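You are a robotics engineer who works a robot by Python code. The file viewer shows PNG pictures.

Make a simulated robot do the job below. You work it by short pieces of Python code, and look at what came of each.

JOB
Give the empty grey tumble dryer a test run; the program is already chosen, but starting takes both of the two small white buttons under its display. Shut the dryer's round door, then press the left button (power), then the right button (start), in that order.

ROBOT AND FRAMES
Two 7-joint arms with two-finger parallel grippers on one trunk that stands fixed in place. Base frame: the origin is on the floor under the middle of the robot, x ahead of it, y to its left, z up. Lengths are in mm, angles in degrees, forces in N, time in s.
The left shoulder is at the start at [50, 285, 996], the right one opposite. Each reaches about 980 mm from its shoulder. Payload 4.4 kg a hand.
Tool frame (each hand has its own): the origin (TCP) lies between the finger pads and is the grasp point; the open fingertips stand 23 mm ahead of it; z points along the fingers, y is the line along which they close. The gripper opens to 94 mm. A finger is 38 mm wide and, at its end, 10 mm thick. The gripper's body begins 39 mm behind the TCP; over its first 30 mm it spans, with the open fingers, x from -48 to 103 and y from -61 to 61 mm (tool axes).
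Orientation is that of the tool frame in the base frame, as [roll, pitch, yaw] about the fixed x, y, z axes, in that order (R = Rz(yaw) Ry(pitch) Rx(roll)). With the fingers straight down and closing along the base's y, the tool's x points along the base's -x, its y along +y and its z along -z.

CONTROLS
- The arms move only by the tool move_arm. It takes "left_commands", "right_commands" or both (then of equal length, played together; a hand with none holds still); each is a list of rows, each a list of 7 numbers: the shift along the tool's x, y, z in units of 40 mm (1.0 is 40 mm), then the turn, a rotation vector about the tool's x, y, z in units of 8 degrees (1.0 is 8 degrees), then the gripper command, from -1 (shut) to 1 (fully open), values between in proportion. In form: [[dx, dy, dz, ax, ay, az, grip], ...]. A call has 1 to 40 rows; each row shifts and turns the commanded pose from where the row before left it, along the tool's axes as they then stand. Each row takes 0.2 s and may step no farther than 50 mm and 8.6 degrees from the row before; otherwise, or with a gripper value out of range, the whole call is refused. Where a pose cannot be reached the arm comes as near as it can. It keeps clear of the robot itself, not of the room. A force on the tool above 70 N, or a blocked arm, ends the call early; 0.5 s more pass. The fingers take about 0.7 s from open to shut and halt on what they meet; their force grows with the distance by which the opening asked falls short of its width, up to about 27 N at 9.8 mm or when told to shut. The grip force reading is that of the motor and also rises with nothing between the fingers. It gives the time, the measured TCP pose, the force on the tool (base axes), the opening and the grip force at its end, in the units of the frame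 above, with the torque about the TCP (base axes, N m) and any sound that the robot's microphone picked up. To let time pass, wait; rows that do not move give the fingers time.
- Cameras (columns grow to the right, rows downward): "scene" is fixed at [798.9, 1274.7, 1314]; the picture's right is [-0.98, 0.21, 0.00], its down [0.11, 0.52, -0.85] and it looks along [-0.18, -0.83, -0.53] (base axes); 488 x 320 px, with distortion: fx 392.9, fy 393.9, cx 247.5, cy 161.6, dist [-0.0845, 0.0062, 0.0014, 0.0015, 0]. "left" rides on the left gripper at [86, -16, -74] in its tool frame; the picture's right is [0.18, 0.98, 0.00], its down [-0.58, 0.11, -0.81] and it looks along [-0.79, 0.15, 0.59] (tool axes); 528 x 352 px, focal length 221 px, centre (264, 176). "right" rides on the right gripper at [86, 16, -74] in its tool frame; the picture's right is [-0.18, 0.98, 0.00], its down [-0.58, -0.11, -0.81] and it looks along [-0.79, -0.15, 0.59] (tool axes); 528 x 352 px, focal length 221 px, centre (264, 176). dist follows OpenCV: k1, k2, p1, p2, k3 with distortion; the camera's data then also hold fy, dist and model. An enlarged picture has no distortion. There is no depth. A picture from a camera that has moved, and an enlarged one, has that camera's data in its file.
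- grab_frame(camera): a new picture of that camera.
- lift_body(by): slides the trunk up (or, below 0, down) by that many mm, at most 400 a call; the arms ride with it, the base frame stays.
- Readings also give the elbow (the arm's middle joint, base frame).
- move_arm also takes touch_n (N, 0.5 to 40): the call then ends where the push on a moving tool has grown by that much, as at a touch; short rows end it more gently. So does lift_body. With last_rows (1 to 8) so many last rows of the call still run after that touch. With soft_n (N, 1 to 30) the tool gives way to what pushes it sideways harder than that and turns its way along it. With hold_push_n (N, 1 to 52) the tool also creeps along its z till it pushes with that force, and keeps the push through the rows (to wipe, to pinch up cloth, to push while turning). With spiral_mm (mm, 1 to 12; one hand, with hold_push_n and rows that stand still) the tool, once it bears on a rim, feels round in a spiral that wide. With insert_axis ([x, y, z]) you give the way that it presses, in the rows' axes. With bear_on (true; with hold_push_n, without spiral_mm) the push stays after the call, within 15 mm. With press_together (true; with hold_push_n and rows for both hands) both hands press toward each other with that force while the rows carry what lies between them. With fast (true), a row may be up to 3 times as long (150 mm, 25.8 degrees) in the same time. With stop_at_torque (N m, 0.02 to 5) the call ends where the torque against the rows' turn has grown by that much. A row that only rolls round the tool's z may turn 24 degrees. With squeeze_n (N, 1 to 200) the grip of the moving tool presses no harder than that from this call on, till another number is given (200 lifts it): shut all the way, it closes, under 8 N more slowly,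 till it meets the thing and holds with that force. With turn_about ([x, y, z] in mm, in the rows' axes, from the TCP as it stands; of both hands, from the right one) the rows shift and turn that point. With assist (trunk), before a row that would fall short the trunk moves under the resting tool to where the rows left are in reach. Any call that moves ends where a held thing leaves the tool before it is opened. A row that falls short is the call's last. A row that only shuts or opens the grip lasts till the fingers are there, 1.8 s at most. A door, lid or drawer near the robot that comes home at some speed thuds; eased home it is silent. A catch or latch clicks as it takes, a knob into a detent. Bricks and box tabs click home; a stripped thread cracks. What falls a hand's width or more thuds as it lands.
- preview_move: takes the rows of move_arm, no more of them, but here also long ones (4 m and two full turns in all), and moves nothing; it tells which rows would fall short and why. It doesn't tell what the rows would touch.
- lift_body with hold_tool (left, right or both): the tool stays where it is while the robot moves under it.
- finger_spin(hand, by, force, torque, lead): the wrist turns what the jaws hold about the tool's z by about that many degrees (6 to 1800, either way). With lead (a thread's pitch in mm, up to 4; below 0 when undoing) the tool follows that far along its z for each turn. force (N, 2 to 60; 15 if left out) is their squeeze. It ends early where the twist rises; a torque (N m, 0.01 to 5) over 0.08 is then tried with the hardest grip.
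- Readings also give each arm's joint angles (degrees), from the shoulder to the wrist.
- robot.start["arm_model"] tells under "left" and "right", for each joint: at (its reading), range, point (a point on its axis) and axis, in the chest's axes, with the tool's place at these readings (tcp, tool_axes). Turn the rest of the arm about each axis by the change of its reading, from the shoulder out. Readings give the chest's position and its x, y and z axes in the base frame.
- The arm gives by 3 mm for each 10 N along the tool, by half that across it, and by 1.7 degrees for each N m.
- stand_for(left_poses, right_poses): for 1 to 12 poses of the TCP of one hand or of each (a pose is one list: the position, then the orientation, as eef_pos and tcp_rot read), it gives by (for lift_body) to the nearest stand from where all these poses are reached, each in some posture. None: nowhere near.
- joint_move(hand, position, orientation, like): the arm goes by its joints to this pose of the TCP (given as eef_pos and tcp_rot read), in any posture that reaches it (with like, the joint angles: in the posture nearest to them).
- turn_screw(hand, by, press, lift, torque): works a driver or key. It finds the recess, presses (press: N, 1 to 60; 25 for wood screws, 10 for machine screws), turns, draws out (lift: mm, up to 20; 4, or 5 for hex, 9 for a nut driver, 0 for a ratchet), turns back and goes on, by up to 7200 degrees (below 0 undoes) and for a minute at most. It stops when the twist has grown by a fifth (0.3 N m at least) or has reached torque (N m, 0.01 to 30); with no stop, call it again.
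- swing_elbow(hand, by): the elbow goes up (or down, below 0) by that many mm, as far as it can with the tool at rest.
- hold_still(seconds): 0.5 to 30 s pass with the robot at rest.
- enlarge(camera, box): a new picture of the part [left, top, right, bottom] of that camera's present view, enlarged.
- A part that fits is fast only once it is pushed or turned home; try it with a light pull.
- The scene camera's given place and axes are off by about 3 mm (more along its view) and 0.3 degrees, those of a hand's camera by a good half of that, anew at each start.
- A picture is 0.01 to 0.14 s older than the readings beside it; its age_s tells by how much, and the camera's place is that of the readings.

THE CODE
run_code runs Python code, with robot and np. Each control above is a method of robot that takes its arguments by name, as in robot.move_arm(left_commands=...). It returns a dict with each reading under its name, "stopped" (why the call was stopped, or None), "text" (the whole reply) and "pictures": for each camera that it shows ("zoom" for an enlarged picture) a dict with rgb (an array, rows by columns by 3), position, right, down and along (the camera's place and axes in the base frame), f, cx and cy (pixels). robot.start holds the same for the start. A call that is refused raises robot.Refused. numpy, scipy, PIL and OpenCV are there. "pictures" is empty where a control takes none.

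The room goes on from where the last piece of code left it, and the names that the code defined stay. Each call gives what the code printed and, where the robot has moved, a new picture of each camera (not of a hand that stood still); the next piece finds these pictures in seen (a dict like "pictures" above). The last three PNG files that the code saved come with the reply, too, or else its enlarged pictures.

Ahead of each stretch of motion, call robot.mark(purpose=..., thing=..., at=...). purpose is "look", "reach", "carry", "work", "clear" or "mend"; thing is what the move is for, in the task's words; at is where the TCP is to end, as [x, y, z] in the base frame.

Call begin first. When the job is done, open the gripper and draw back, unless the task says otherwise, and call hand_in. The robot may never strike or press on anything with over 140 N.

Request:
begin()

```text
The code runs in /workdir/runs/start0.
time_s: 0.0
left_eef_pos: [461.7, 482.3, 933.2]
left_tcp_rot: [180.0, 0.0, -179.9]
left_ft_force: [-0.3, -0.1, 1.0]
left_ft_torque: [-0.02, 0.0, -0.01]
left_opening: 94.0
left_grip_force: 0.0
left_joint angles: [49.5, 73.3, -27.9, 116.4, 90.2, -115.2, 37.1]
left_elbow: [161.0, 685.1, 923.3]
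right_eef_pos: [659.2, -55.5, 916.7]
right_tcp_rot: [180.0, 0.0, 180.0]
right_ft_force: [0.4, -0.4, -0.6]
right_ft_torque: [-0.01, 0.02, 0.02]
right_opening: 94.0
right_grip_force: 0.1
right_joint angles: [90.1, 17.4, -78.2, 79.3, -92.2, 101.6, -118.3]
right_elbow: [456.2, -390.8, 1002.2]
trunk travel left (down, up): [-75.0, 488.0]
chest position: [0.5, -1.0, 994.7]
chest axes: [[1.0, 0.0, 0.0], [0.0, 1.0, 0.0], [0.0, 0.0, 1.0]]
at 0 s; pictures: scene, right, left
```

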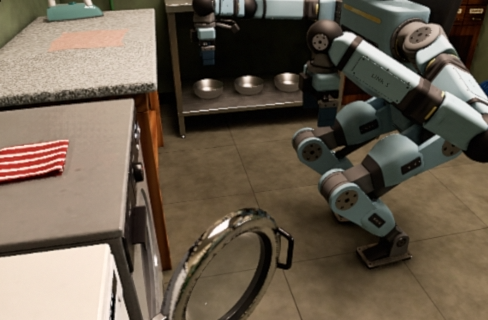

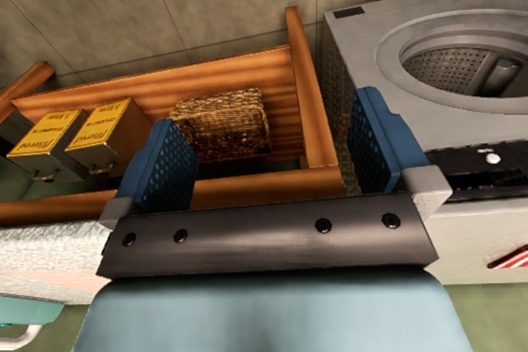

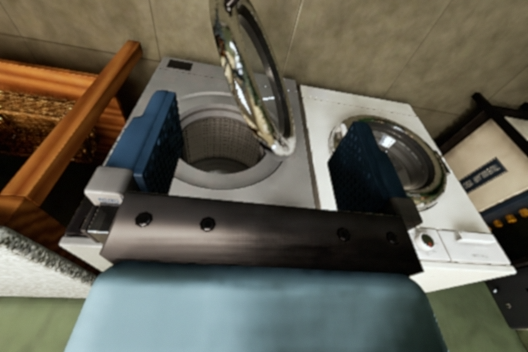

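```python
import numpy as np, json
from PIL import Image
S=robot.start
print(S.keys())
for k,p in S['pictures'].items():
    print(k,{a:(np.round(b,3).tolist() if isinstance(b,(np.ndarray,list)) else b) for a,b in p.items() if a!='rgb'})
print(json.dumps(S['arm_model'],default=str))
def save(p,name,s=1):
    im=Image.fromarray(p['rgb'].astype(np.uint8))
    if s!=1: im=im.resize((im.width*s,im.height*s),Image.LANCZOS)
    im.save(name)
for k in ['scene','left','right']:
    save(S['pictures'][k],k+'0.png',3)
```

```text
dict_keys(['stopped', 'text', 'time_s', 'left_eef_pos', 'left_tcp_rot', 'left_ft_force', 'left_ft_torque', 'left_opening', 'left_grip_force', 'left_joint angles', 'left_elbow', 'right_eef_pos', 'right_tcp_rot', 'right_ft_force', 'right_ft_torque', 'right_opening', 'right_grip_force', 'right_joint angles', 'right_elbow', 'trunk travel left (down, up)', 'chest position', 'chest axes', 'pictures', 'arm_model'])
scene {'position': [798.9, 1274.7, 1314.0], 'right': [-0.978, 0.209, 0.0], 'down': [0.111, 0.52, -0.847], 'along': [-0.177, -0.828, -0.532], 'f': 392.9, 'cx': 247.5, 'cy': 161.6, 'fy': 393.9, 'dist': [-0.084, 0.006, 0.001, 0.002, 0.0], 'model': 'radial', 'age_s': 0.055}
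right {'position': [573.3, -41.4, 992.2], 'right': [0.183, 0.983, 0.001], 'down': [0.581, -0.109, 0.806], 'along': [0.793, -0.147, -0.591], 'f': 220.8, 'cx': 264.0, 'cy': 176.0, 'age_s': 0.024}
left {'position': [375.6, 465.0, 1006.8], 'right': [-0.184, 0.983, 0.0], 'down': [0.582, 0.109, 0.806], 'along': [0.792, 0.149, -0.592], 'f': 220.8, 'cx': 264.0, 'cy': 176.0, 'age_s': 0.039}
{"left": {"at": [49.54, 73.32, -27.87, 116.41, 90.18, -115.17, 37.12], "range": [[-66.0, 170.0], [-23.0, 147.0], [-147.0, 147.0], [2.0, 144.0], [-164.0, 164.0], [-115.0, 115.0], [-172.0, 172.0]], "point": [[50.0, 209.4, 0.0], [50.0, 285.0, 0.0], [77.5, 405.7, -23.5], [160.0, 684.6, -70.6], [264.5, 630.7, -16.1], [460.8, 482.1, 99.5], [460.8, 482.1, 44.5]], "axis": [[0.0, -1.0, 0.0], [0.6489, 0.0, 0.7609], [-0.2184, -0.9579, 0.1863], [0.341, -0.2538, -0.9051], [-0.7218, 0.5462, -0.4251], [-0.6033, -0.7975, -0.0002], [0.0, -0.0003, 1.0]], "slides": [false, false, false, false, false, false, false], "tcp": [460.8, 482.2, -62.5], "tool_axes": [[-1.0, -0.0002, 0.0], [-0.0002, 1.0, 0.0003], [0.0, 0.0003, -1.0]]}, "right": {"at": [90.07, 17.39, -78.22, 79.33, -92.16, 101.6, -118.27], "range": [[-66.0, 170.0], [-23.0, 147.0], [-147.0, 147.0], [2.0, 144.0], [-164.0, 164.0], [-115.0, 115.0], [-172.0, 172.0]], "point": [[50.0, -209.4, 0.0], [50.0, -285.0, 0.0], [170.2, -322.7, 0.1], [456.6, -391.9, 4.6], [533.7, -290.8, 29.6], [659.9, -56.1, 84.3], [659.9, -56.1, 29.3]], "axis": [[0.0, -1.0, 0.0], [0.0012, 0.0, -1.0], [0.9543, -0.2989, 0.0011], [-0.0622, -0.1948, 0.9789], [0.464, 0.8627, 0.2011], [-0.8807, 0.4737, -0.0001], [0.0002, 0.0, -1.0]], "slides": [false, false, false, false, false, false, false], "tcp": [659.9, -56.1, -77.7], "tool_axes": [[-1.0, 0.0002, -0.0002], [0.0002, 1.0, 0.0], [0.0002, 0.0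, -1.0]]}}
at 0 s; pictures: scene0.png, left0.png, right0.png
```

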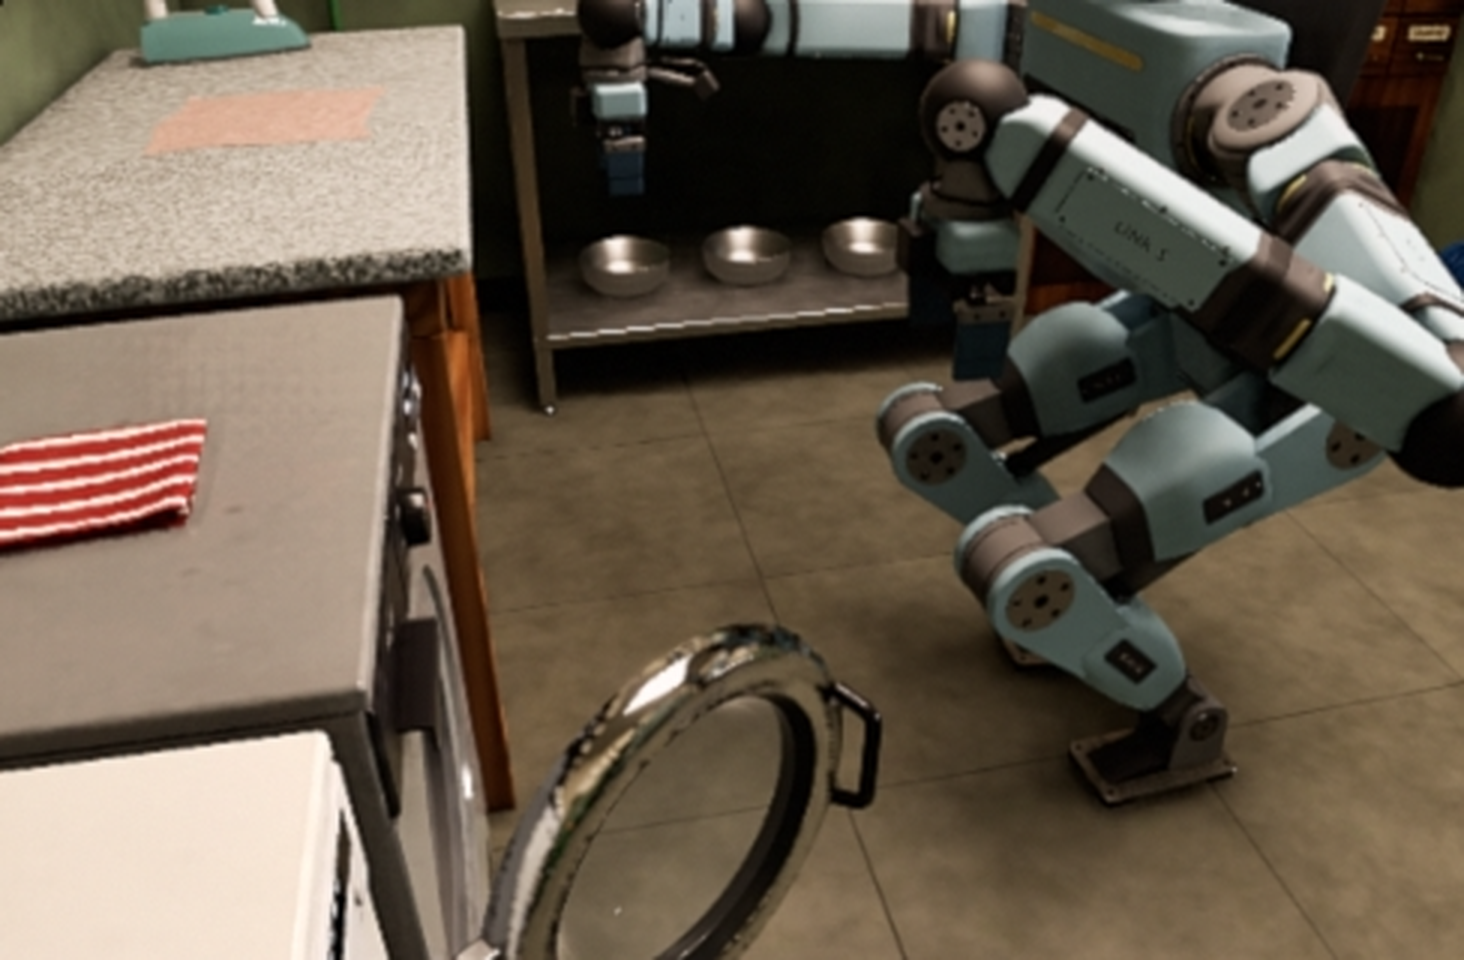

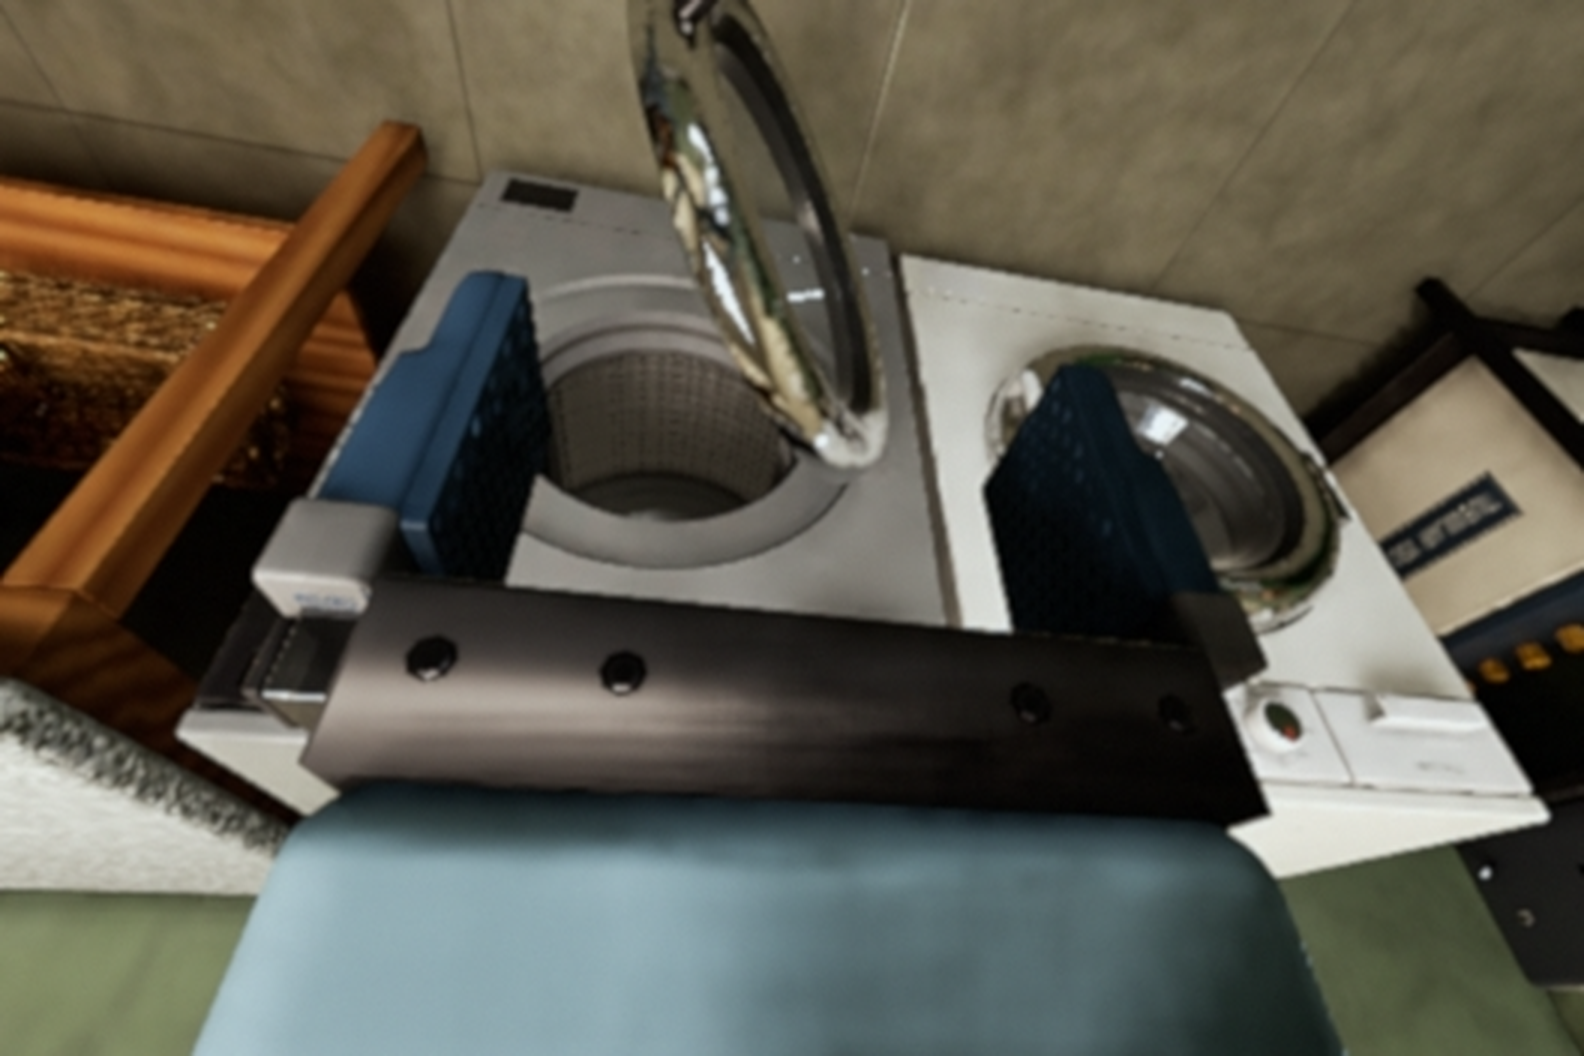

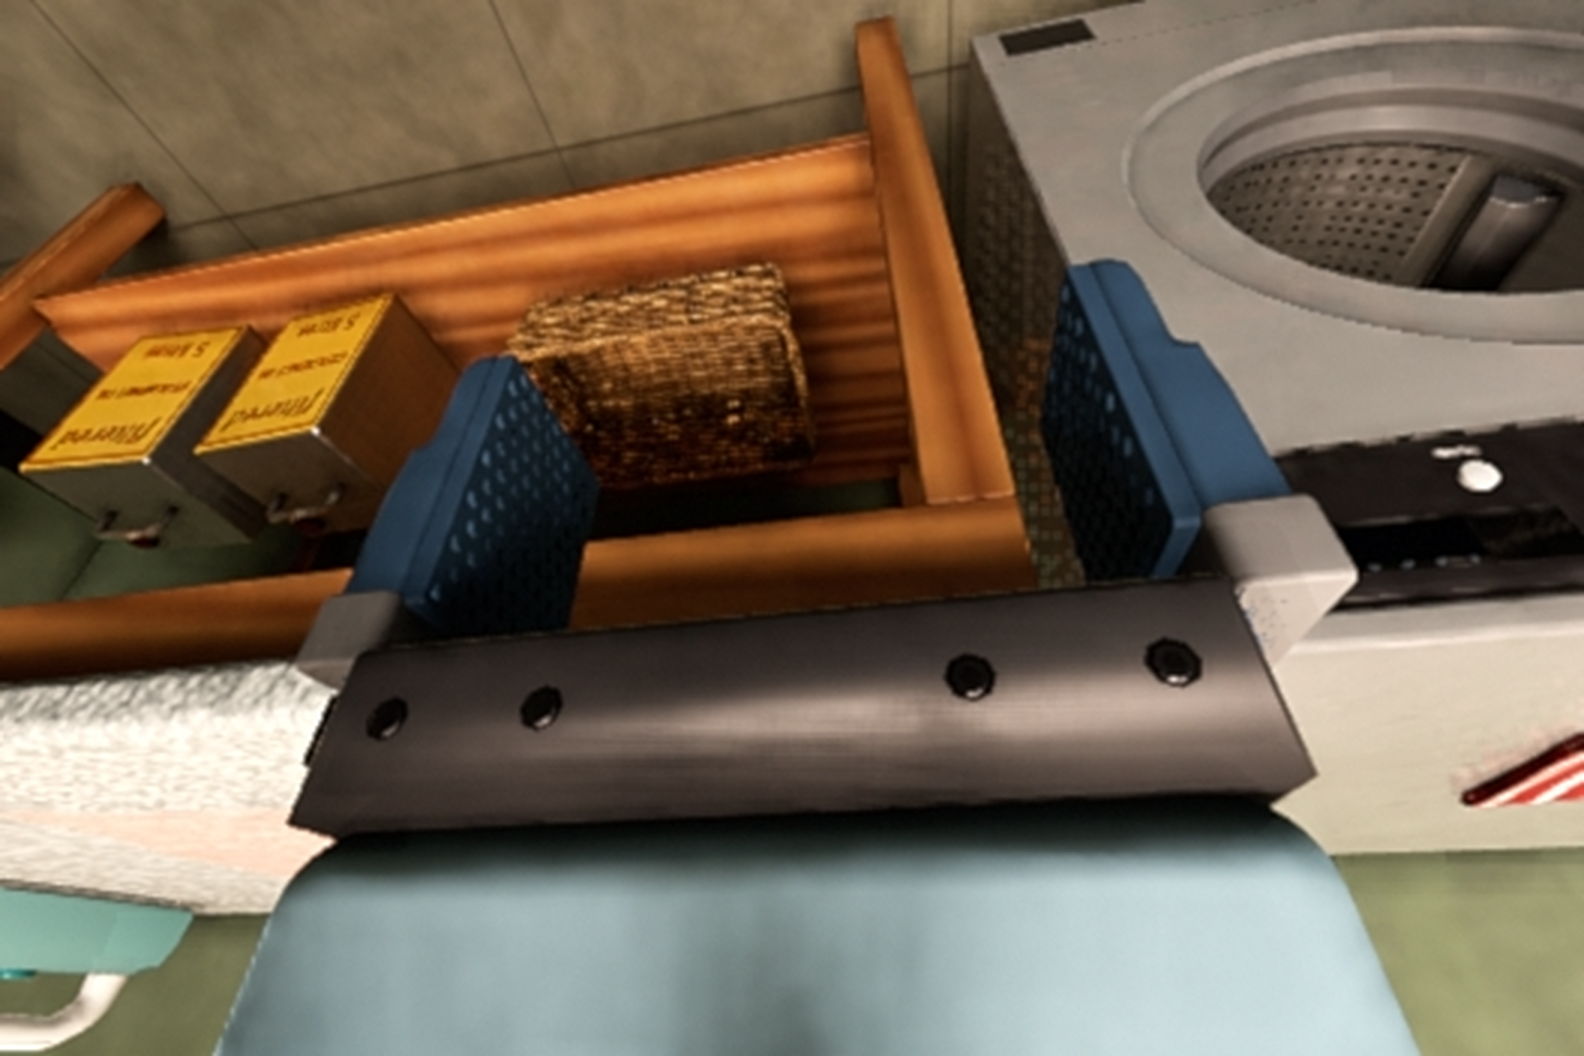

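```python
import cv2
Z={}
def zoom(cam,box,name):
    r=robot.enlarge(camera=cam,box=box)
    p=r['pictures']['zoom']; Z[name]=p
    save(p,name+'.png')
    print(name,p['rgb'].shape,{a:(np.round(b,3).tolist() if isinstance(b,(np.ndarray,list)) else b) for a,b in p.items() if a!='rgb'})
    return p
zoom('scene',[140,190,310,320],'s_door')
zoom('scene',[90,90,200,270],'s_panel')
zoom('left',[150,0,330,200],'l_door')
```

```text
s_door (321, 488, 3) {'position': [798.9, 1274.7, 1314.0], 'right': [-0.978, 0.209, 0.0], 'down': [0.111, 0.52, -0.847], 'along': [-0.177, -0.828, -0.532], 'f': 950.3, 'cx': 300.3, 'cy': -68.7, 'age_s': 0.055}
s_panel (321, 488, 3) {'position': [798.9, 1274.7, 1314.0], 'right': [-0.978, 0.209, 0.0], 'down': [0.111, 0.52, -0.847], 'along': [-0.177, -0.828, -0.532], 'f': 688.4, 'cx': 426.7, 'cy': 127.7, 'age_s': 0.055}
l_door (352, 528, 3) {'position': [375.6, 465.0, 1006.8], 'right': [-0.184, 0.983, 0.0], 'down': [0.582, 0.109, 0.806], 'along': [0.792, 0.149, -0.592], 'f': 388.6, 'cx': 306.2, 'cy': 309.8, 'age_s': 0.039}
at 0 s; pictures: s_door.png, s_panel.png, l_door.png
```

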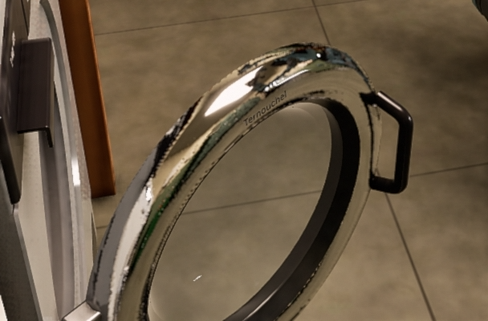

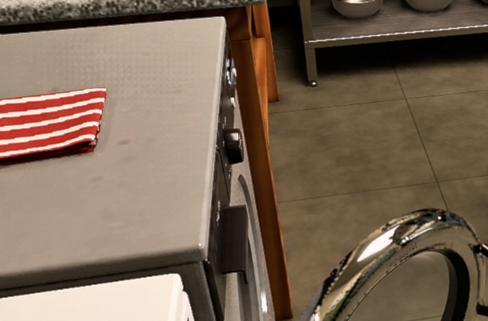

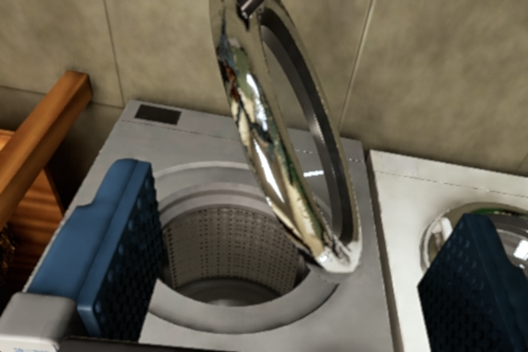

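```python
def zoom2(cam,box,name,s=2):
    r=robot.enlarge(camera=cam,box=box)
    p=r['pictures']['zoom']; Z[name]=p
    save(p,name+'.png',s)
    print(name,p['rgb'].shape,p['f'],p['cx'],p['cy'])
    return p
zoom2('right',[408,110,528,220],'r_panel')
zoom2('scene',[110,90,170,200],'s_panel2')
zoom2('right',[300,0,528,152],'r_front')
```

```text
r_panel (352, 528, 3) 706.5 -316.8 211.2
s_panel2 (321, 488, 3) 1133.6 557.7 209.3
r_front (352, 528, 3) 511.3 -83.4 407.6
at 0 s; pictures: r_panel.png, s_panel2.png, r_front.png
```

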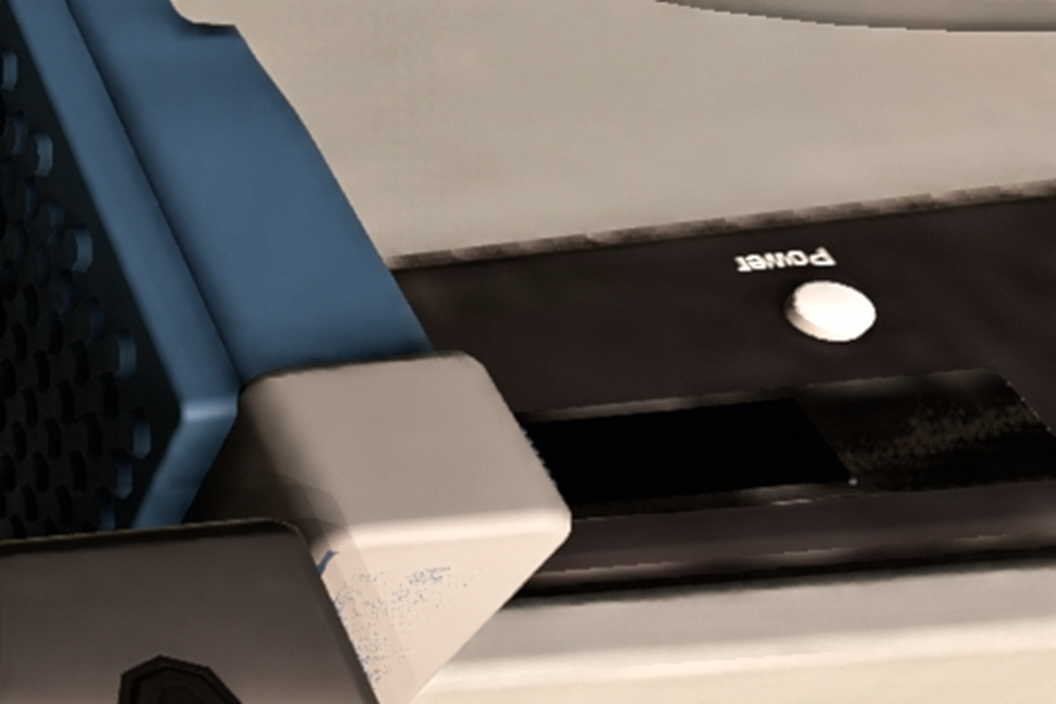

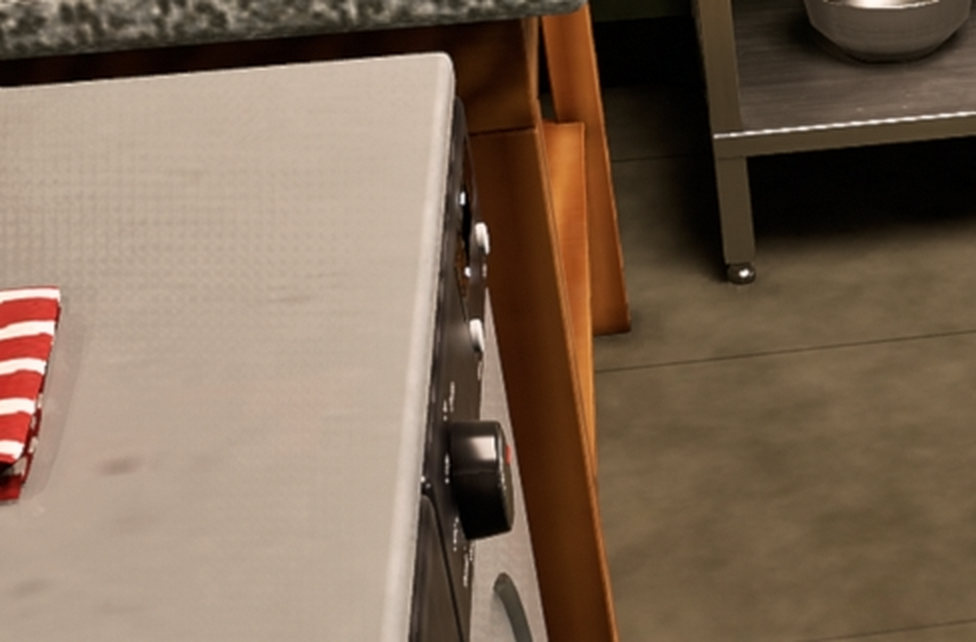

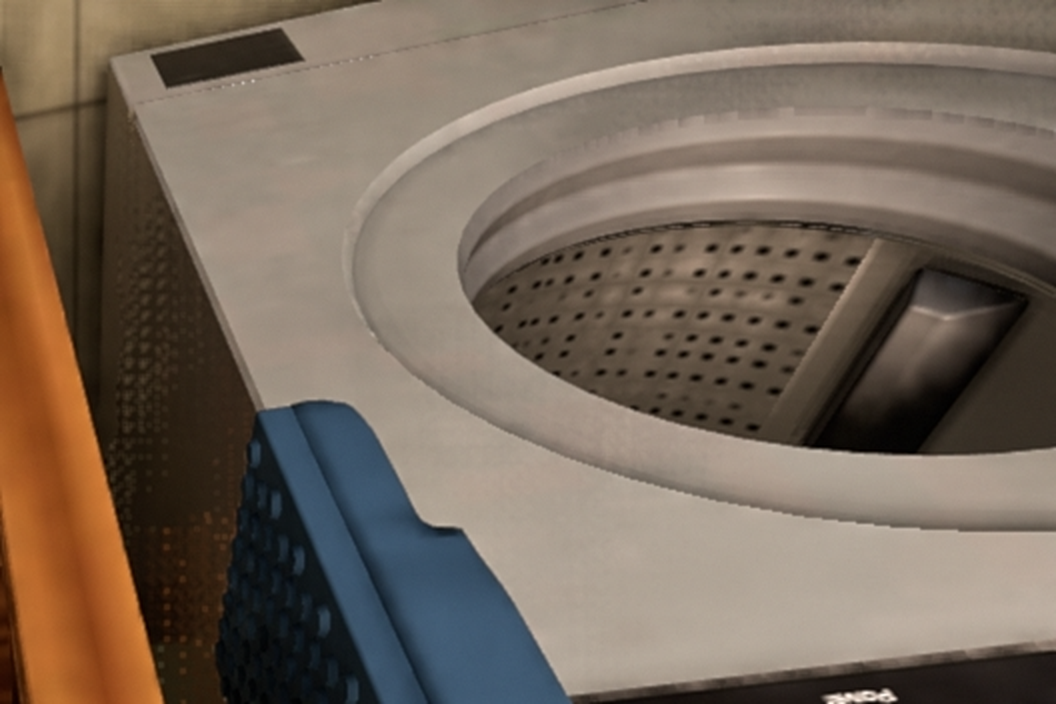

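```python
from scipy.spatial.transform import Rotation as Rot
def ray(p,u,v,s=1):
    u=(u+0.5)/s-0.5 if s!=1 else u; v=(v+0.5)/s-0.5 if s!=1 else v
    if 'dist' in p and p.get('dist') is not None:
        K=np.array([[p['f'],0,p['cx']],[0,p['fy'],p['cy']],[0,0,1]])
        x,y=cv2.undistortPoints(np.array([[[u,v]]],float),K,np.array(p['dist'],float))[0,0]
    else:
        x=(u-p['cx'])/p['f'];y=(v-p['cy'])/p['f']
    d=x*np.array(p['right'])+y*np.array(p['down'])+np.array(p['along'])
    return np.array(p['position'],float),d/np.linalg.norm(d)
def tri(*rs):
    A=np.zeros((3,3));b=np.zeros(3)
    for o,d in rs:
        M=np.eye(3)-np.outer(d,d);A+=M;b+=M@o
    X=np.linalg.solve(A,b)
    return X.round(1),[round(float(np.linalg.norm(np.cross(X-o,d))),1) for o,d in rs]
def plane(r,ax,val):
    o,d=r;return (o+d*(val-o[ax])/d[ax]).round(1)
def proj(p,X):
    X=np.atleast_2d(X)-np.array(p['position'])
    x=X@np.array(p['right']);y=X@np.array(p['down']);z=X@np.array(p['along'])
    x=x/z;y=y/z
    if p.get('dist') is not None:
        k1,k2,p1,p2,k3=p['dist'];r2=x*x+y*y;g=1+k1*r2+k2*r2*r2
        x,y=x*g+2*p1*x*y+p2*(r2+2*x*x),y*g+p1*(r2+2*y*y)+2*p2*x*y
    return np.c_[p['f']*x+p['cx'],p.get('fy',p['f'])*y+p['cy']]
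P0=S['pictures']
print('power',tri(ray(Z['r_panel'],835,311,2),ray(Z['s_panel2'],483,337,2)))
print('corner bottom right',tri(ray(P0['right'],973,39,3),ray(P0['left'],493,172,3)), plane(ray(P0['right'],973,39,3),2,0),plane(ray(P0['left'],493,172,3),2,0))
print('corner top right',tri(ray(P0['scene'],402,297,3),ray(P0['left'],178,737,3)))
print('bottom left',plane(ray(P0['left'],886,240,3),2,0))
for z in [840,850,860]:
    print(z,plane(ray(P0['scene'],402,297,3),2,z),plane(ray(P0['scene'],361,695,3),2,z))
print('handle top',tri(ray(Z['s_door'],374,98),ray(Z['l_door'],246,12)))
print('vent',tri(ray(P0['right'],1006,56,3),ray(P0['left'],499,200,3)),tri(ray(P0['right'],1097,39,3),ray(P0['left'],572,212,3)))
```

```text
power (array([902.3, 270.6, 759.8]), [2.3, 2.3])
corner bottom right (array([913.3, 123.4,  20.6]), [2.4, 2.4]) [918.  125.9   0. ] [927.1 116.8   0. ]
corner top right (array([906.6, 127.2, 849. ]), [0.7, 0.7])
bottom left [922.7 720.4   0. ]
840 [908.5 106.9 840. ] [912.7 717.4 840. ]
850 [906.2 131.5 850. ] [910.3 729.2 850. ]
860 [903.9 156.2 860. ] [907.9 740.9 860. ]
handle top (array([526.4, 430.5, 517.5]), [1.1, 1.1])
vent (array([912.5, 149.7,  91.9]), [2.3, 2.3]) (array([911.6, 249.2,  94.9]), [0.6, 0.6])
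at 0 s; pictures: none, as the robot has not moved
```

```python
pts=[(355,270),(372,200),(450,130),(600,80),(800,50),(1000,48),(390,345),(500,425),(700,497),(950,531)]
Q=np.array([plane(ray(Z['r_front'],u,v,2),0,908) for u,v in pts]);print(Q)
def fitc(Q):
    A=np.c_[2*Q,np.ones(len(Q))];c=np.linalg.lstsq(A,(Q**2).sum(1),rcond=None)[0]
    r=np.sqrt(c[2]+c[0]**2+c[1]**2);return c[:2].round(1),round(r,1),(np.linalg.norm(Q-c[:2],axis=1)-r).round(1)
print(fitc(Q[:,1:]))
pts=[(459,262),(490,195),(600,140),(800,108),(500,335),(600,397),(750,440),(900,455)]
Q=np.array([plane(ray(Z['r_front'],u,v,2),0,908) for u,v in pts]);print(fitc(Q[:,1:]))
for u,v in [(484,238),(478,337),(505,480)]:
    print(plane(ray(Z['s_panel2'],u,v,2),2,760),plane(ray(Z['s_panel2'],u,v,2),0,900))
zoom2('scene',[200,195,310,320],'s_d2')
zoom2('scene',[130,240,220,320],'s_d3')
zoom2('left',[190,0,310,165],'l_d2')
```

```text
[[908.  197.9 398.8]
 [908.  229.  324.1]
 [908.  296.3 254.5]
 [908.  395.1 226.6]
 [908.  502.9 238.8]
 [908.  583.4 284.2]
 [908.  192.9 476.9]
 [908.  217.9 556.2]
 [908.  272.5 624.6]
 [908.  343.7 663.9]]
(array([420.6, 449.9]), np.float64(228.8), array([-0.3,  0.4,  2.8, -4.1, -2.2,  3.5,  0.6,  0.2,  0.3, -1.3]))
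(array([404.5, 461.1]), np.float64(163.6), array([-0.1,  1.4, -0.8, -0. , -1.1,  0.1,  0.4,  0. ]))
[902.1 167.7 760. ] [900.  189.7 771. ]
[902.7 273.8 760. ] [900.  299.6 774.3]
[888.1 405.4 760. ] [900.  289.1 685.9]
s_d2 (321, 488, 3) 994.2 225.0 -84.5
s_d3 (321, 488, 3) 1521.3 530.0 -303.8
l_d2 (352, 528, 3) 471.0 293.9 375.5
at 0 s; pictures: s_d2.png, s_d3.png, l_d2.png
```

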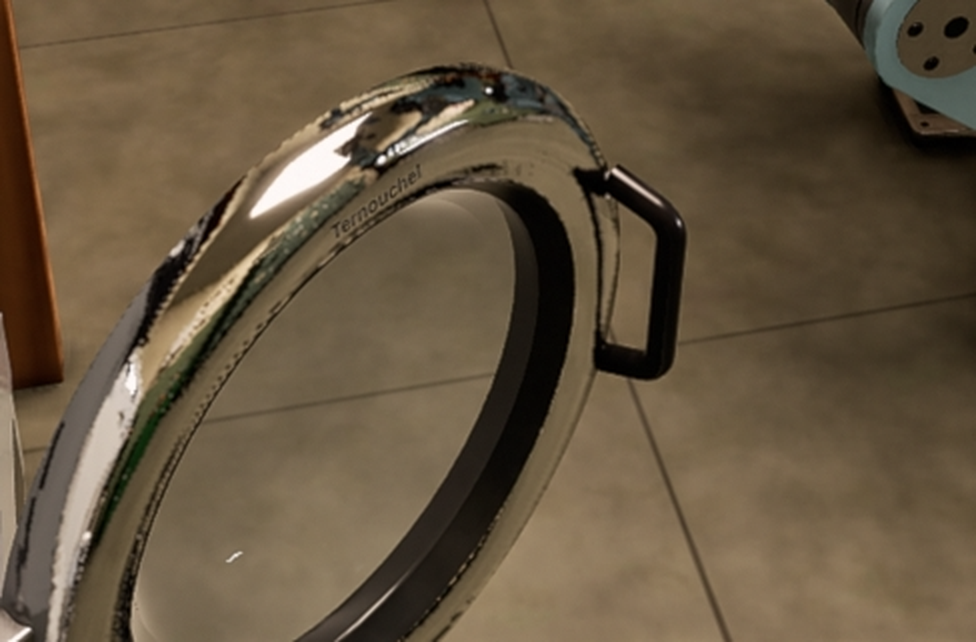

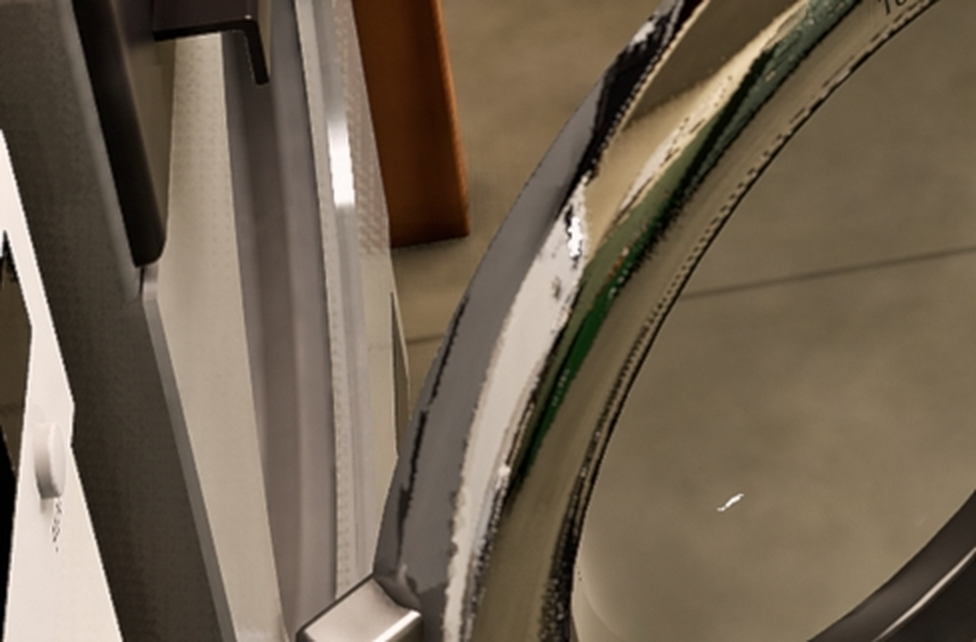

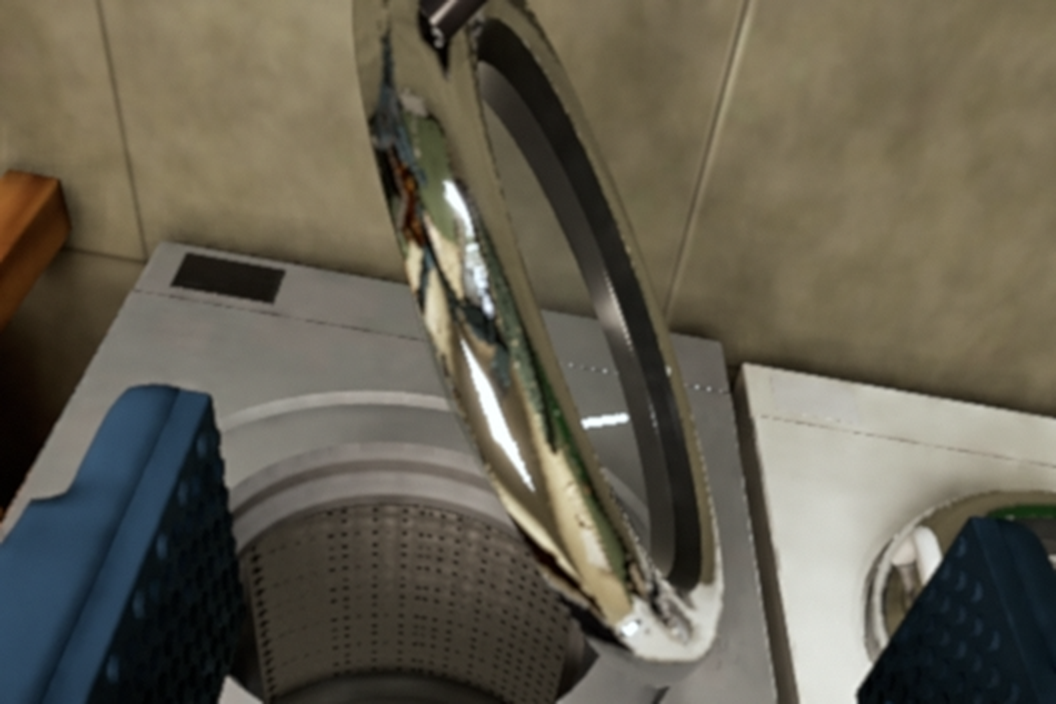

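```python
from scipy.optimize import least_squares
sp=[(490,180),(540,197),(570,245),(573,310),(555,390),(520,475),(470,555),(410,632),(420,198),(345,243),(280,305),(220,385),(172,475),(143,560),(133,620)]
lp=[(490,19),(530,55),(580,140),(630,260),(670,390),(695,500),(700,570),(478,50),(490,140),(522,260),(610,490),(650,560)]
rays=[ray(Z['s_d2'],u,v,2) for u,v in sp]+[ray(Z['l_d2'],u,v,2) for u,v in lp]
def circ(c,th,r,n=720):
    a=np.linspace(0,2*np.pi,n);e=np.array([-np.sin(th),-np.cos(th),0])
    return c+r*np.outer(np.cos(a),e)+r*np.outer(np.sin(a),[0,0,1])
def res(q):
    C=circ(q[:3],q[3],q[4],3000)
    return [np.linalg.norm(np.cross(C-o,d),axis=1).min() for o,d in rays]
f=least_squares(res,[700,540,460,1.0,170],diff_step=1e-3);print(f.x.round(2),np.degrees(f.x[3]),np.round(f.fun,1))
q=f.x
e=np.array([-np.sin(q[3]),-np.cos(q[3]),0]);nrm=np.array([-np.cos(q[3]),np.sin(q[3]),0])
def onplane(r,c,n):
    o,d=r;return o+d*((c-o)@n)/(d@n)
for nm,(u,v) in dict(htop=(597,182),hbot=(603,355),edge=(618,260),edge2=(560,450),edge3=(470,600)).items():
    X=onplane(ray(Z['s_d2'],u,v,2),q[:3],nrm);print(nm,X.round(),((X-q[:3])@e).round(),(X[2]-q[2]).round(),np.linalg.norm(X-q[:3]).round())
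for z in [460,480,500,520]: print(z,plane(ray(Z['s_d3'],360,610,2),2,z))
```

```text
[684.77 538.4  439.77   0.97 169.39] 55.57087865861813 [0.  0.5 0.4 0.5 0.9 2.3 2.5 4.7 0.1 1.  0.9 0.2 1.1 1.8 1.5 4.  4.9 2.3
 1.1 1.6 0.5 1.7 0.4 0.8 0.7 1.6 2.3]
htop [531. 433. 518.] 187.0 79.0 203.0
hbot [518. 424. 363.] 202.0 -77.0 216.0
edge [510. 419. 438.] 212.0 -2.0 212.0
edge2 [550. 446. 307.] 163.0 -132.0 210.0
edge3 [619. 493. 240.] 80.0 -200.0 215.0
460 [889.6 619.4 460. ]
480 [887.5 634.8 480. ]
500 [885.3 650.1 500. ]
520 [883.2 665.5 520. ]
at 0 s; pictures: none, as the robot has not moved
```

```python
def overlay(p,curves,name,s=2):
    im=cv2.resize(np.ascontiguousarray(p['rgb']).astype(np.uint8),None,fx=s,fy=s,interpolation=cv2.INTER_CUBIC)
    for C,col in curves:
        for u,v in proj(p,C):
            if abs(u)<5000 and abs(v)<5000: cv2.circle(im,(int((u+.5)*s),int((v+.5)*s)),1 if len(C)>8 else 4,col,-1)
    Image.fromarray(im).save(name)
c=q[:3]
cp=c+136*e+np.array([0,0,136])
curves=[(circ(c,q[3],q[4],200),(255,0,0)),(circ(c-8*nrm,q[3],218,200),(0,255,0)),(circ(c-45*nrm,q[3],222,200),(0,128,255)),(cp[None],(255,255,0))]
overlay(Z['s_d2'],curves,'o1.png');overlay(Z['l_d2'],curves,'o2.png');overlay(Z['s_d3'],curves,'o3.png')
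print(cp)
```

```text
[572.5886972  461.50429241 575.770863  ]
at 0 s; pictures: o1.png, o2.png, o3.png
```

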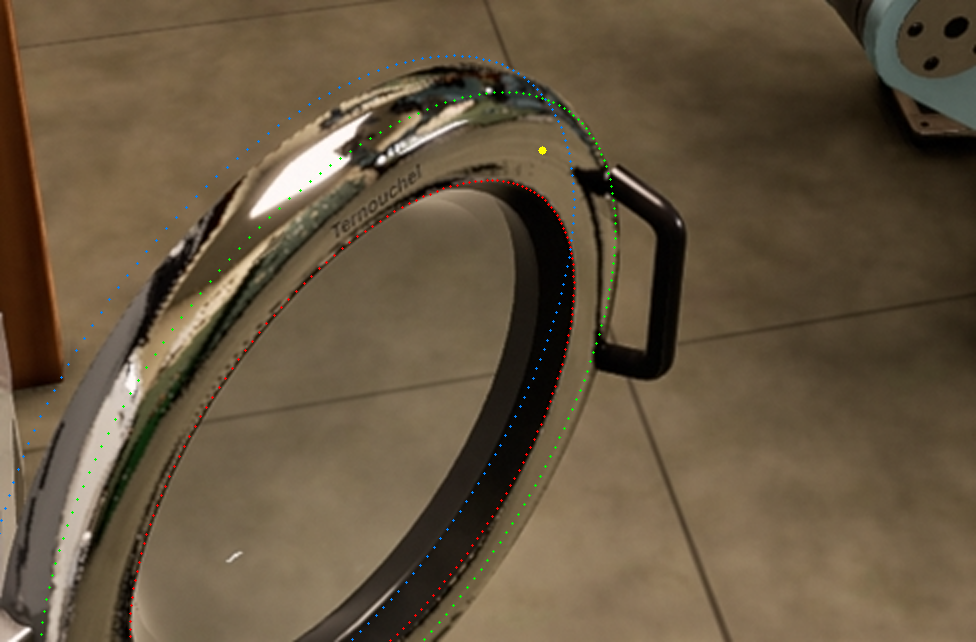

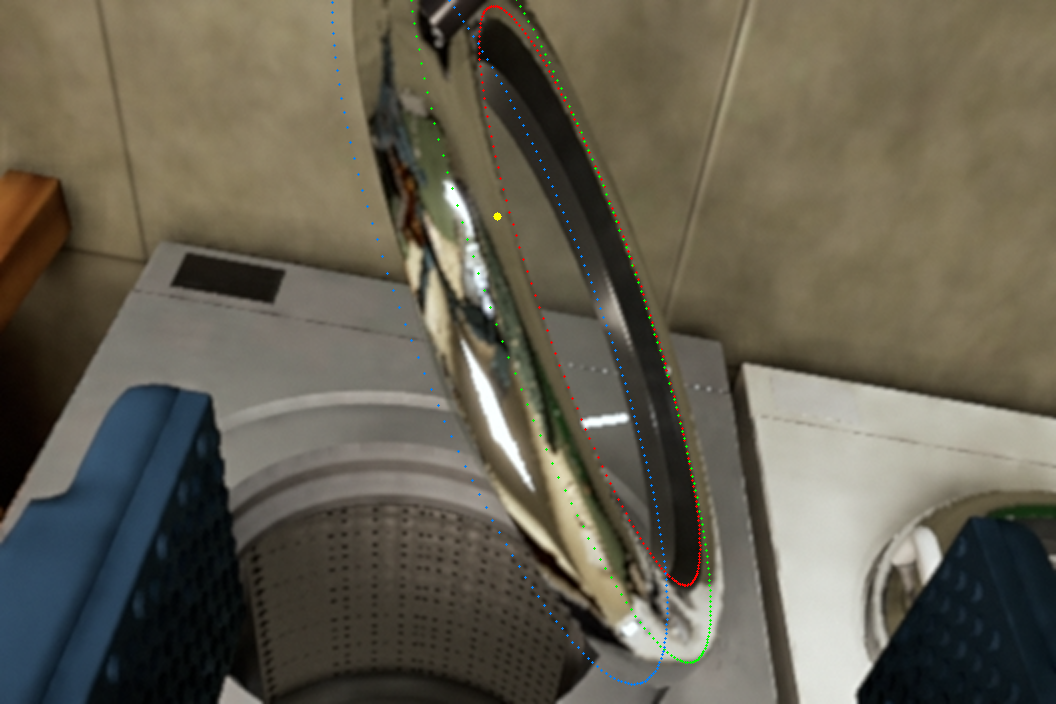

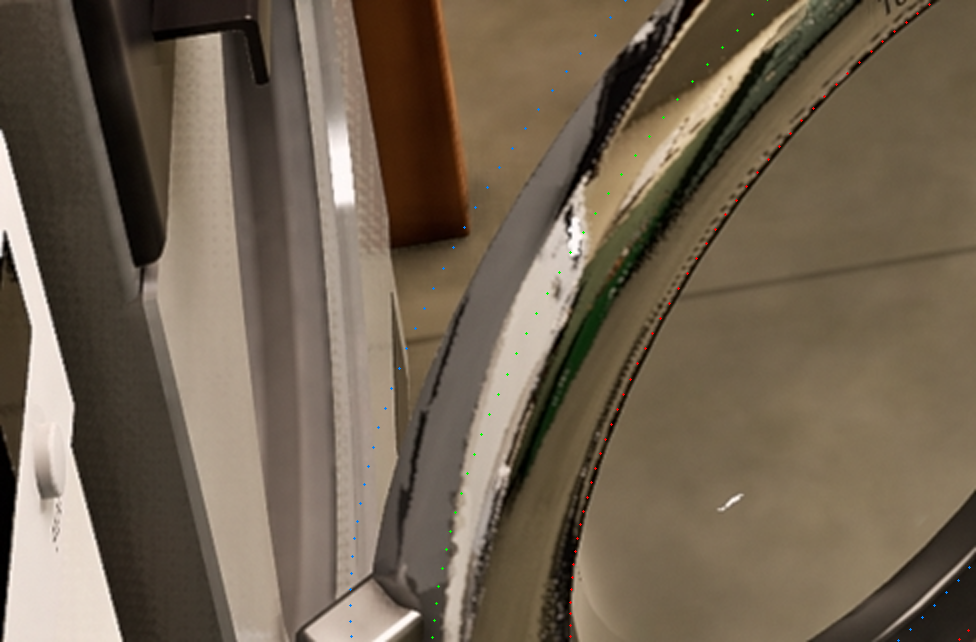

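```python
from scipy.spatial.transform import Slerp
def Rm(rpy): return Rot.from_euler('xyz',rpy,degrees=True).as_matrix()
def Rtool(yaw,down):
    # fingers head 'yaw', pitched 'down' below level; camera underneath
    y=np.radians(yaw);p=np.radians(down)
    z=np.array([np.cos(p)*np.cos(y),np.cos(p)*np.sin(y),-np.sin(p)])
    yy=np.array([-np.sin(y),np.cos(y),0]);return np.c_[np.cross(yy,z),yy,z]
def rows_from(p,R,poses,grips):
    rows=[]
    if np.isscalar(grips): grips=[grips]*len(poses)
    for (p2,R2),g in zip(poses,grips):
        d=R.T@(p2-p)/40;a=np.degrees(Rot.from_matrix(R.T@R2).as_rotvec())/8
        rows.append([float(x) for x in [*d,*a,g]]);p,R=p2,R2
    return rows
def stat(rows):
    r=np.array(rows);print(len(r),'rows; steps',(np.linalg.norm(r[:,:3],axis=1)*40).round(0),'turn',(np.linalg.norm(r[:,3:6],axis=1)*8).round(1))
def ease(n,ramp=3):
    w=np.array([min(1,(i+0.7)/ramp,(n-i-0.3)/ramp) for i in range(n)]);return np.cumsum(w)/w.sum()
def bez(pts,ss):
    pts=np.array(pts,float)
    def ev(t):
        P=pts.copy()
        while len(P)>1:P=P[:-1]*(1-t)+P[1:]*t
        return P[0]
    T=np.linspace(0,1,400);C=np.array([ev(t) for t in T]);L=np.r_[0,np.cumsum(np.linalg.norm(np.diff(C,axis=0),axis=1))];L/=L[-1]
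    return [ev(np.interp(s,L,T)) for s in ss]
H=np.array([881.,648.,0])
def door(th):
    t=np.radians(th);return np.array([-np.sin(t),-np.cos(t),0]),np.array([-np.cos(t),np.sin(t),0])
def push_pose(th,off=0,down=20):
    e_,n_=door(th);tip=H+(224+134)*e_+(20+4+off)*n_+np.array([0,0,568.])
    R=Rtool(-th*0.9,down);return tip-23*R[:,2],R
print(H+224*door(55.6)[0]+20*door(55.6)[1],c)
p0=np.array(S['left_eef_pos']);R0=Rm(S['left_tcp_rot'])
p1,R1=push_pose(55.6,45)
print(p1,push_pose(0)[0])
n=15;ss=ease(n)
ctrl=p1+60*door(55.6)[1]+np.array([0,0,60.])
sl=Slerp([0,1],Rot.from_matrix([R0,R1]))
posesA=[(p,sl(min(s,1)).as_matrix()) for p,s in zip(bez([p0,ctrl,p1],ss),ss)]
rowsA=rows_from(p0,R0,posesA,list(np.clip(np.linspace(1,-3,n+1)[1:],-1,1)));stat(rowsA)
posesB=[push_pose(t) for t in np.linspace(55.6,-1,15)]
rowsB=rows_from(p1,R1,posesB,-1);stat(rowsB)
print(robot.preview_move(left_commands=rowsA+rowsB)['text'])
for p,R in posesA: print(p.round(),((p+23*R[:,2]-c)@nrm).round(),((p+23*R[:,2]-c)@e).round())
```

```text
[684.87523632 537.9496612    0.        ] [684.76506581 538.39682993 439.770863  ]
[532.74568257 519.24080407 575.8664633 ] [835.38706972 290.         575.8664633 ]
15 rows; steps [ 7. 17. 27. 30. 30. 30. 30. 30. 30. 30. 30. 30. 27. 17.  7.] turn [1.6 3.8 6.1 6.8 6.8 6.8 6.8 6.8 6.8 6.8 6.8 6.8 6.1 3.8 1.6]
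15 rows; steps [45. 26. 26. 26. 26. 26. 26. 26. 26. 25. 25. 25. 25. 25. 25.] turn [0.  3.6 3.6 3.6 3.6 3.6 3.6 3.6 3.6 3.6 3.6 3.6 3.6 3.6 3.6]
every row is in reach
[463. 484. 926.] 81.0 214.0
[465. 489. 910.] 82.0 209.0
[468. 496. 884.] 84.0 201.0
[472. 504. 855.] 86.0 192.0
[476. 511. 826.] 88.0 184.0
[480. 518. 797.] 89.0 176.0
[485. 524. 768.] 89.0 169.0
[490. 529. 738.] 89.0 161.0
[495. 533. 709.] 87.0 155.0
[501. 536. 679.] 85.0 148.0
[508. 537. 650.] 81.0 143.0
[516. 536. 621.] 73.0 138.0
[524. 530. 596.] 63.0 135.0
[530. 523. 581.] 54.0 134.0
[533. 519. 576.] 49.0 134.0
at 0 s; pictures: scene
```

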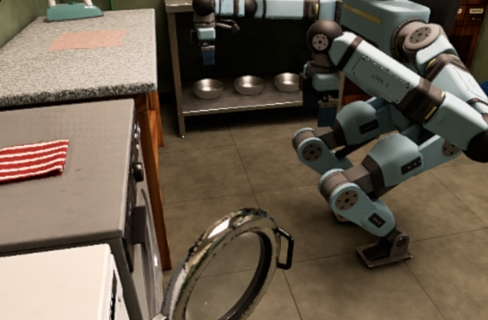

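```python
robot.mark(purpose="reach",thing="dryer's round door",at=[float(x) for x in p1])
r=robot.move_arm(left_commands=rowsA);print(r['text'])
```

```text
time_s: 3.5
left_eef_pos: [532.0, 518.8, 576.9]
left_tcp_rot: [-179.6, 70.1, 130.1]
left_ft_force: [-0.1, 0.1, 0.1]
left_ft_torque: [-0.01, -0.03, -0.01]
left_opening: 0.0
left_grip_force: 21.3
left_joint angles: [3.5, 65.5, -29.7, 84.3, 155.0, -39.9, -106.8]
left_elbow: [80.0, 661.0, 815.1]
right_eef_pos: [659.3, -55.5, 916.6]
right_tcp_rot: [180.0, 0.0, 180.0]
right_ft_force: [1.1, 0.5, 0.4]
right_ft_torque: [0.01, 0.0, 0.06]
right_opening: 94.0
right_grip_force: 0.2
right_joint angles: [90.1, 17.4, -78.2, 79.3, -92.1, 101.6, -118.3]
right_elbow: [456.2, -390.8, 1002.2]
left joints allow a turn about the tool's z of: [80.0, -280.0]
trunk travel left (down, up): [-75.0, 488.0]
chest position: [0.5, -0.9, 994.4]
chest axes: [[1.0, 0.0, 0.0], [0.0, 1.0, -0.0001], [0.0, 0.0001, 1.0]]
at 4 s; pictures: scene, left
```

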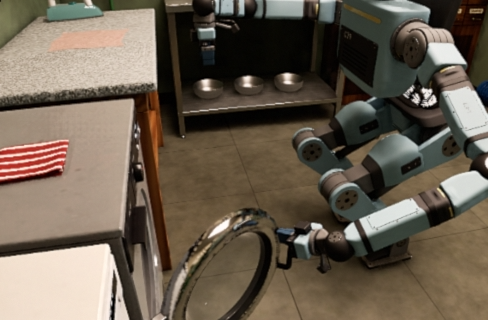

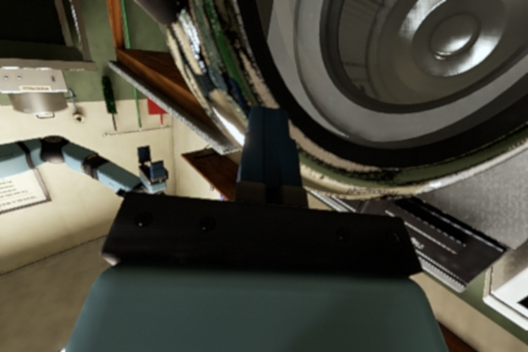

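```python
pl=seen['left'];P1=dict(seen)
tipc=push_pose(55.6)[0]+23*R1[:,2]
curves=[(circ(c,q[3],q[4],300),(255,0,0)),(circ(c-8*nrm,q[3],218,300),(0,255,0)),(tipc[None],(255,255,0))]
overlay(pl,curves,'o1.png',3)
zoom2('scene',[240,200,350,290],'s_h')
zoom2('left',[200,60,350,220],'l_f')
```

```text
s_h (321, 488, 3) 1380.7 74.9 -134.9
l_f (352, 528, 3) 485.7 239.8 255.2
at 4 s; pictures: o1.png, s_h.png, l_f.png
```

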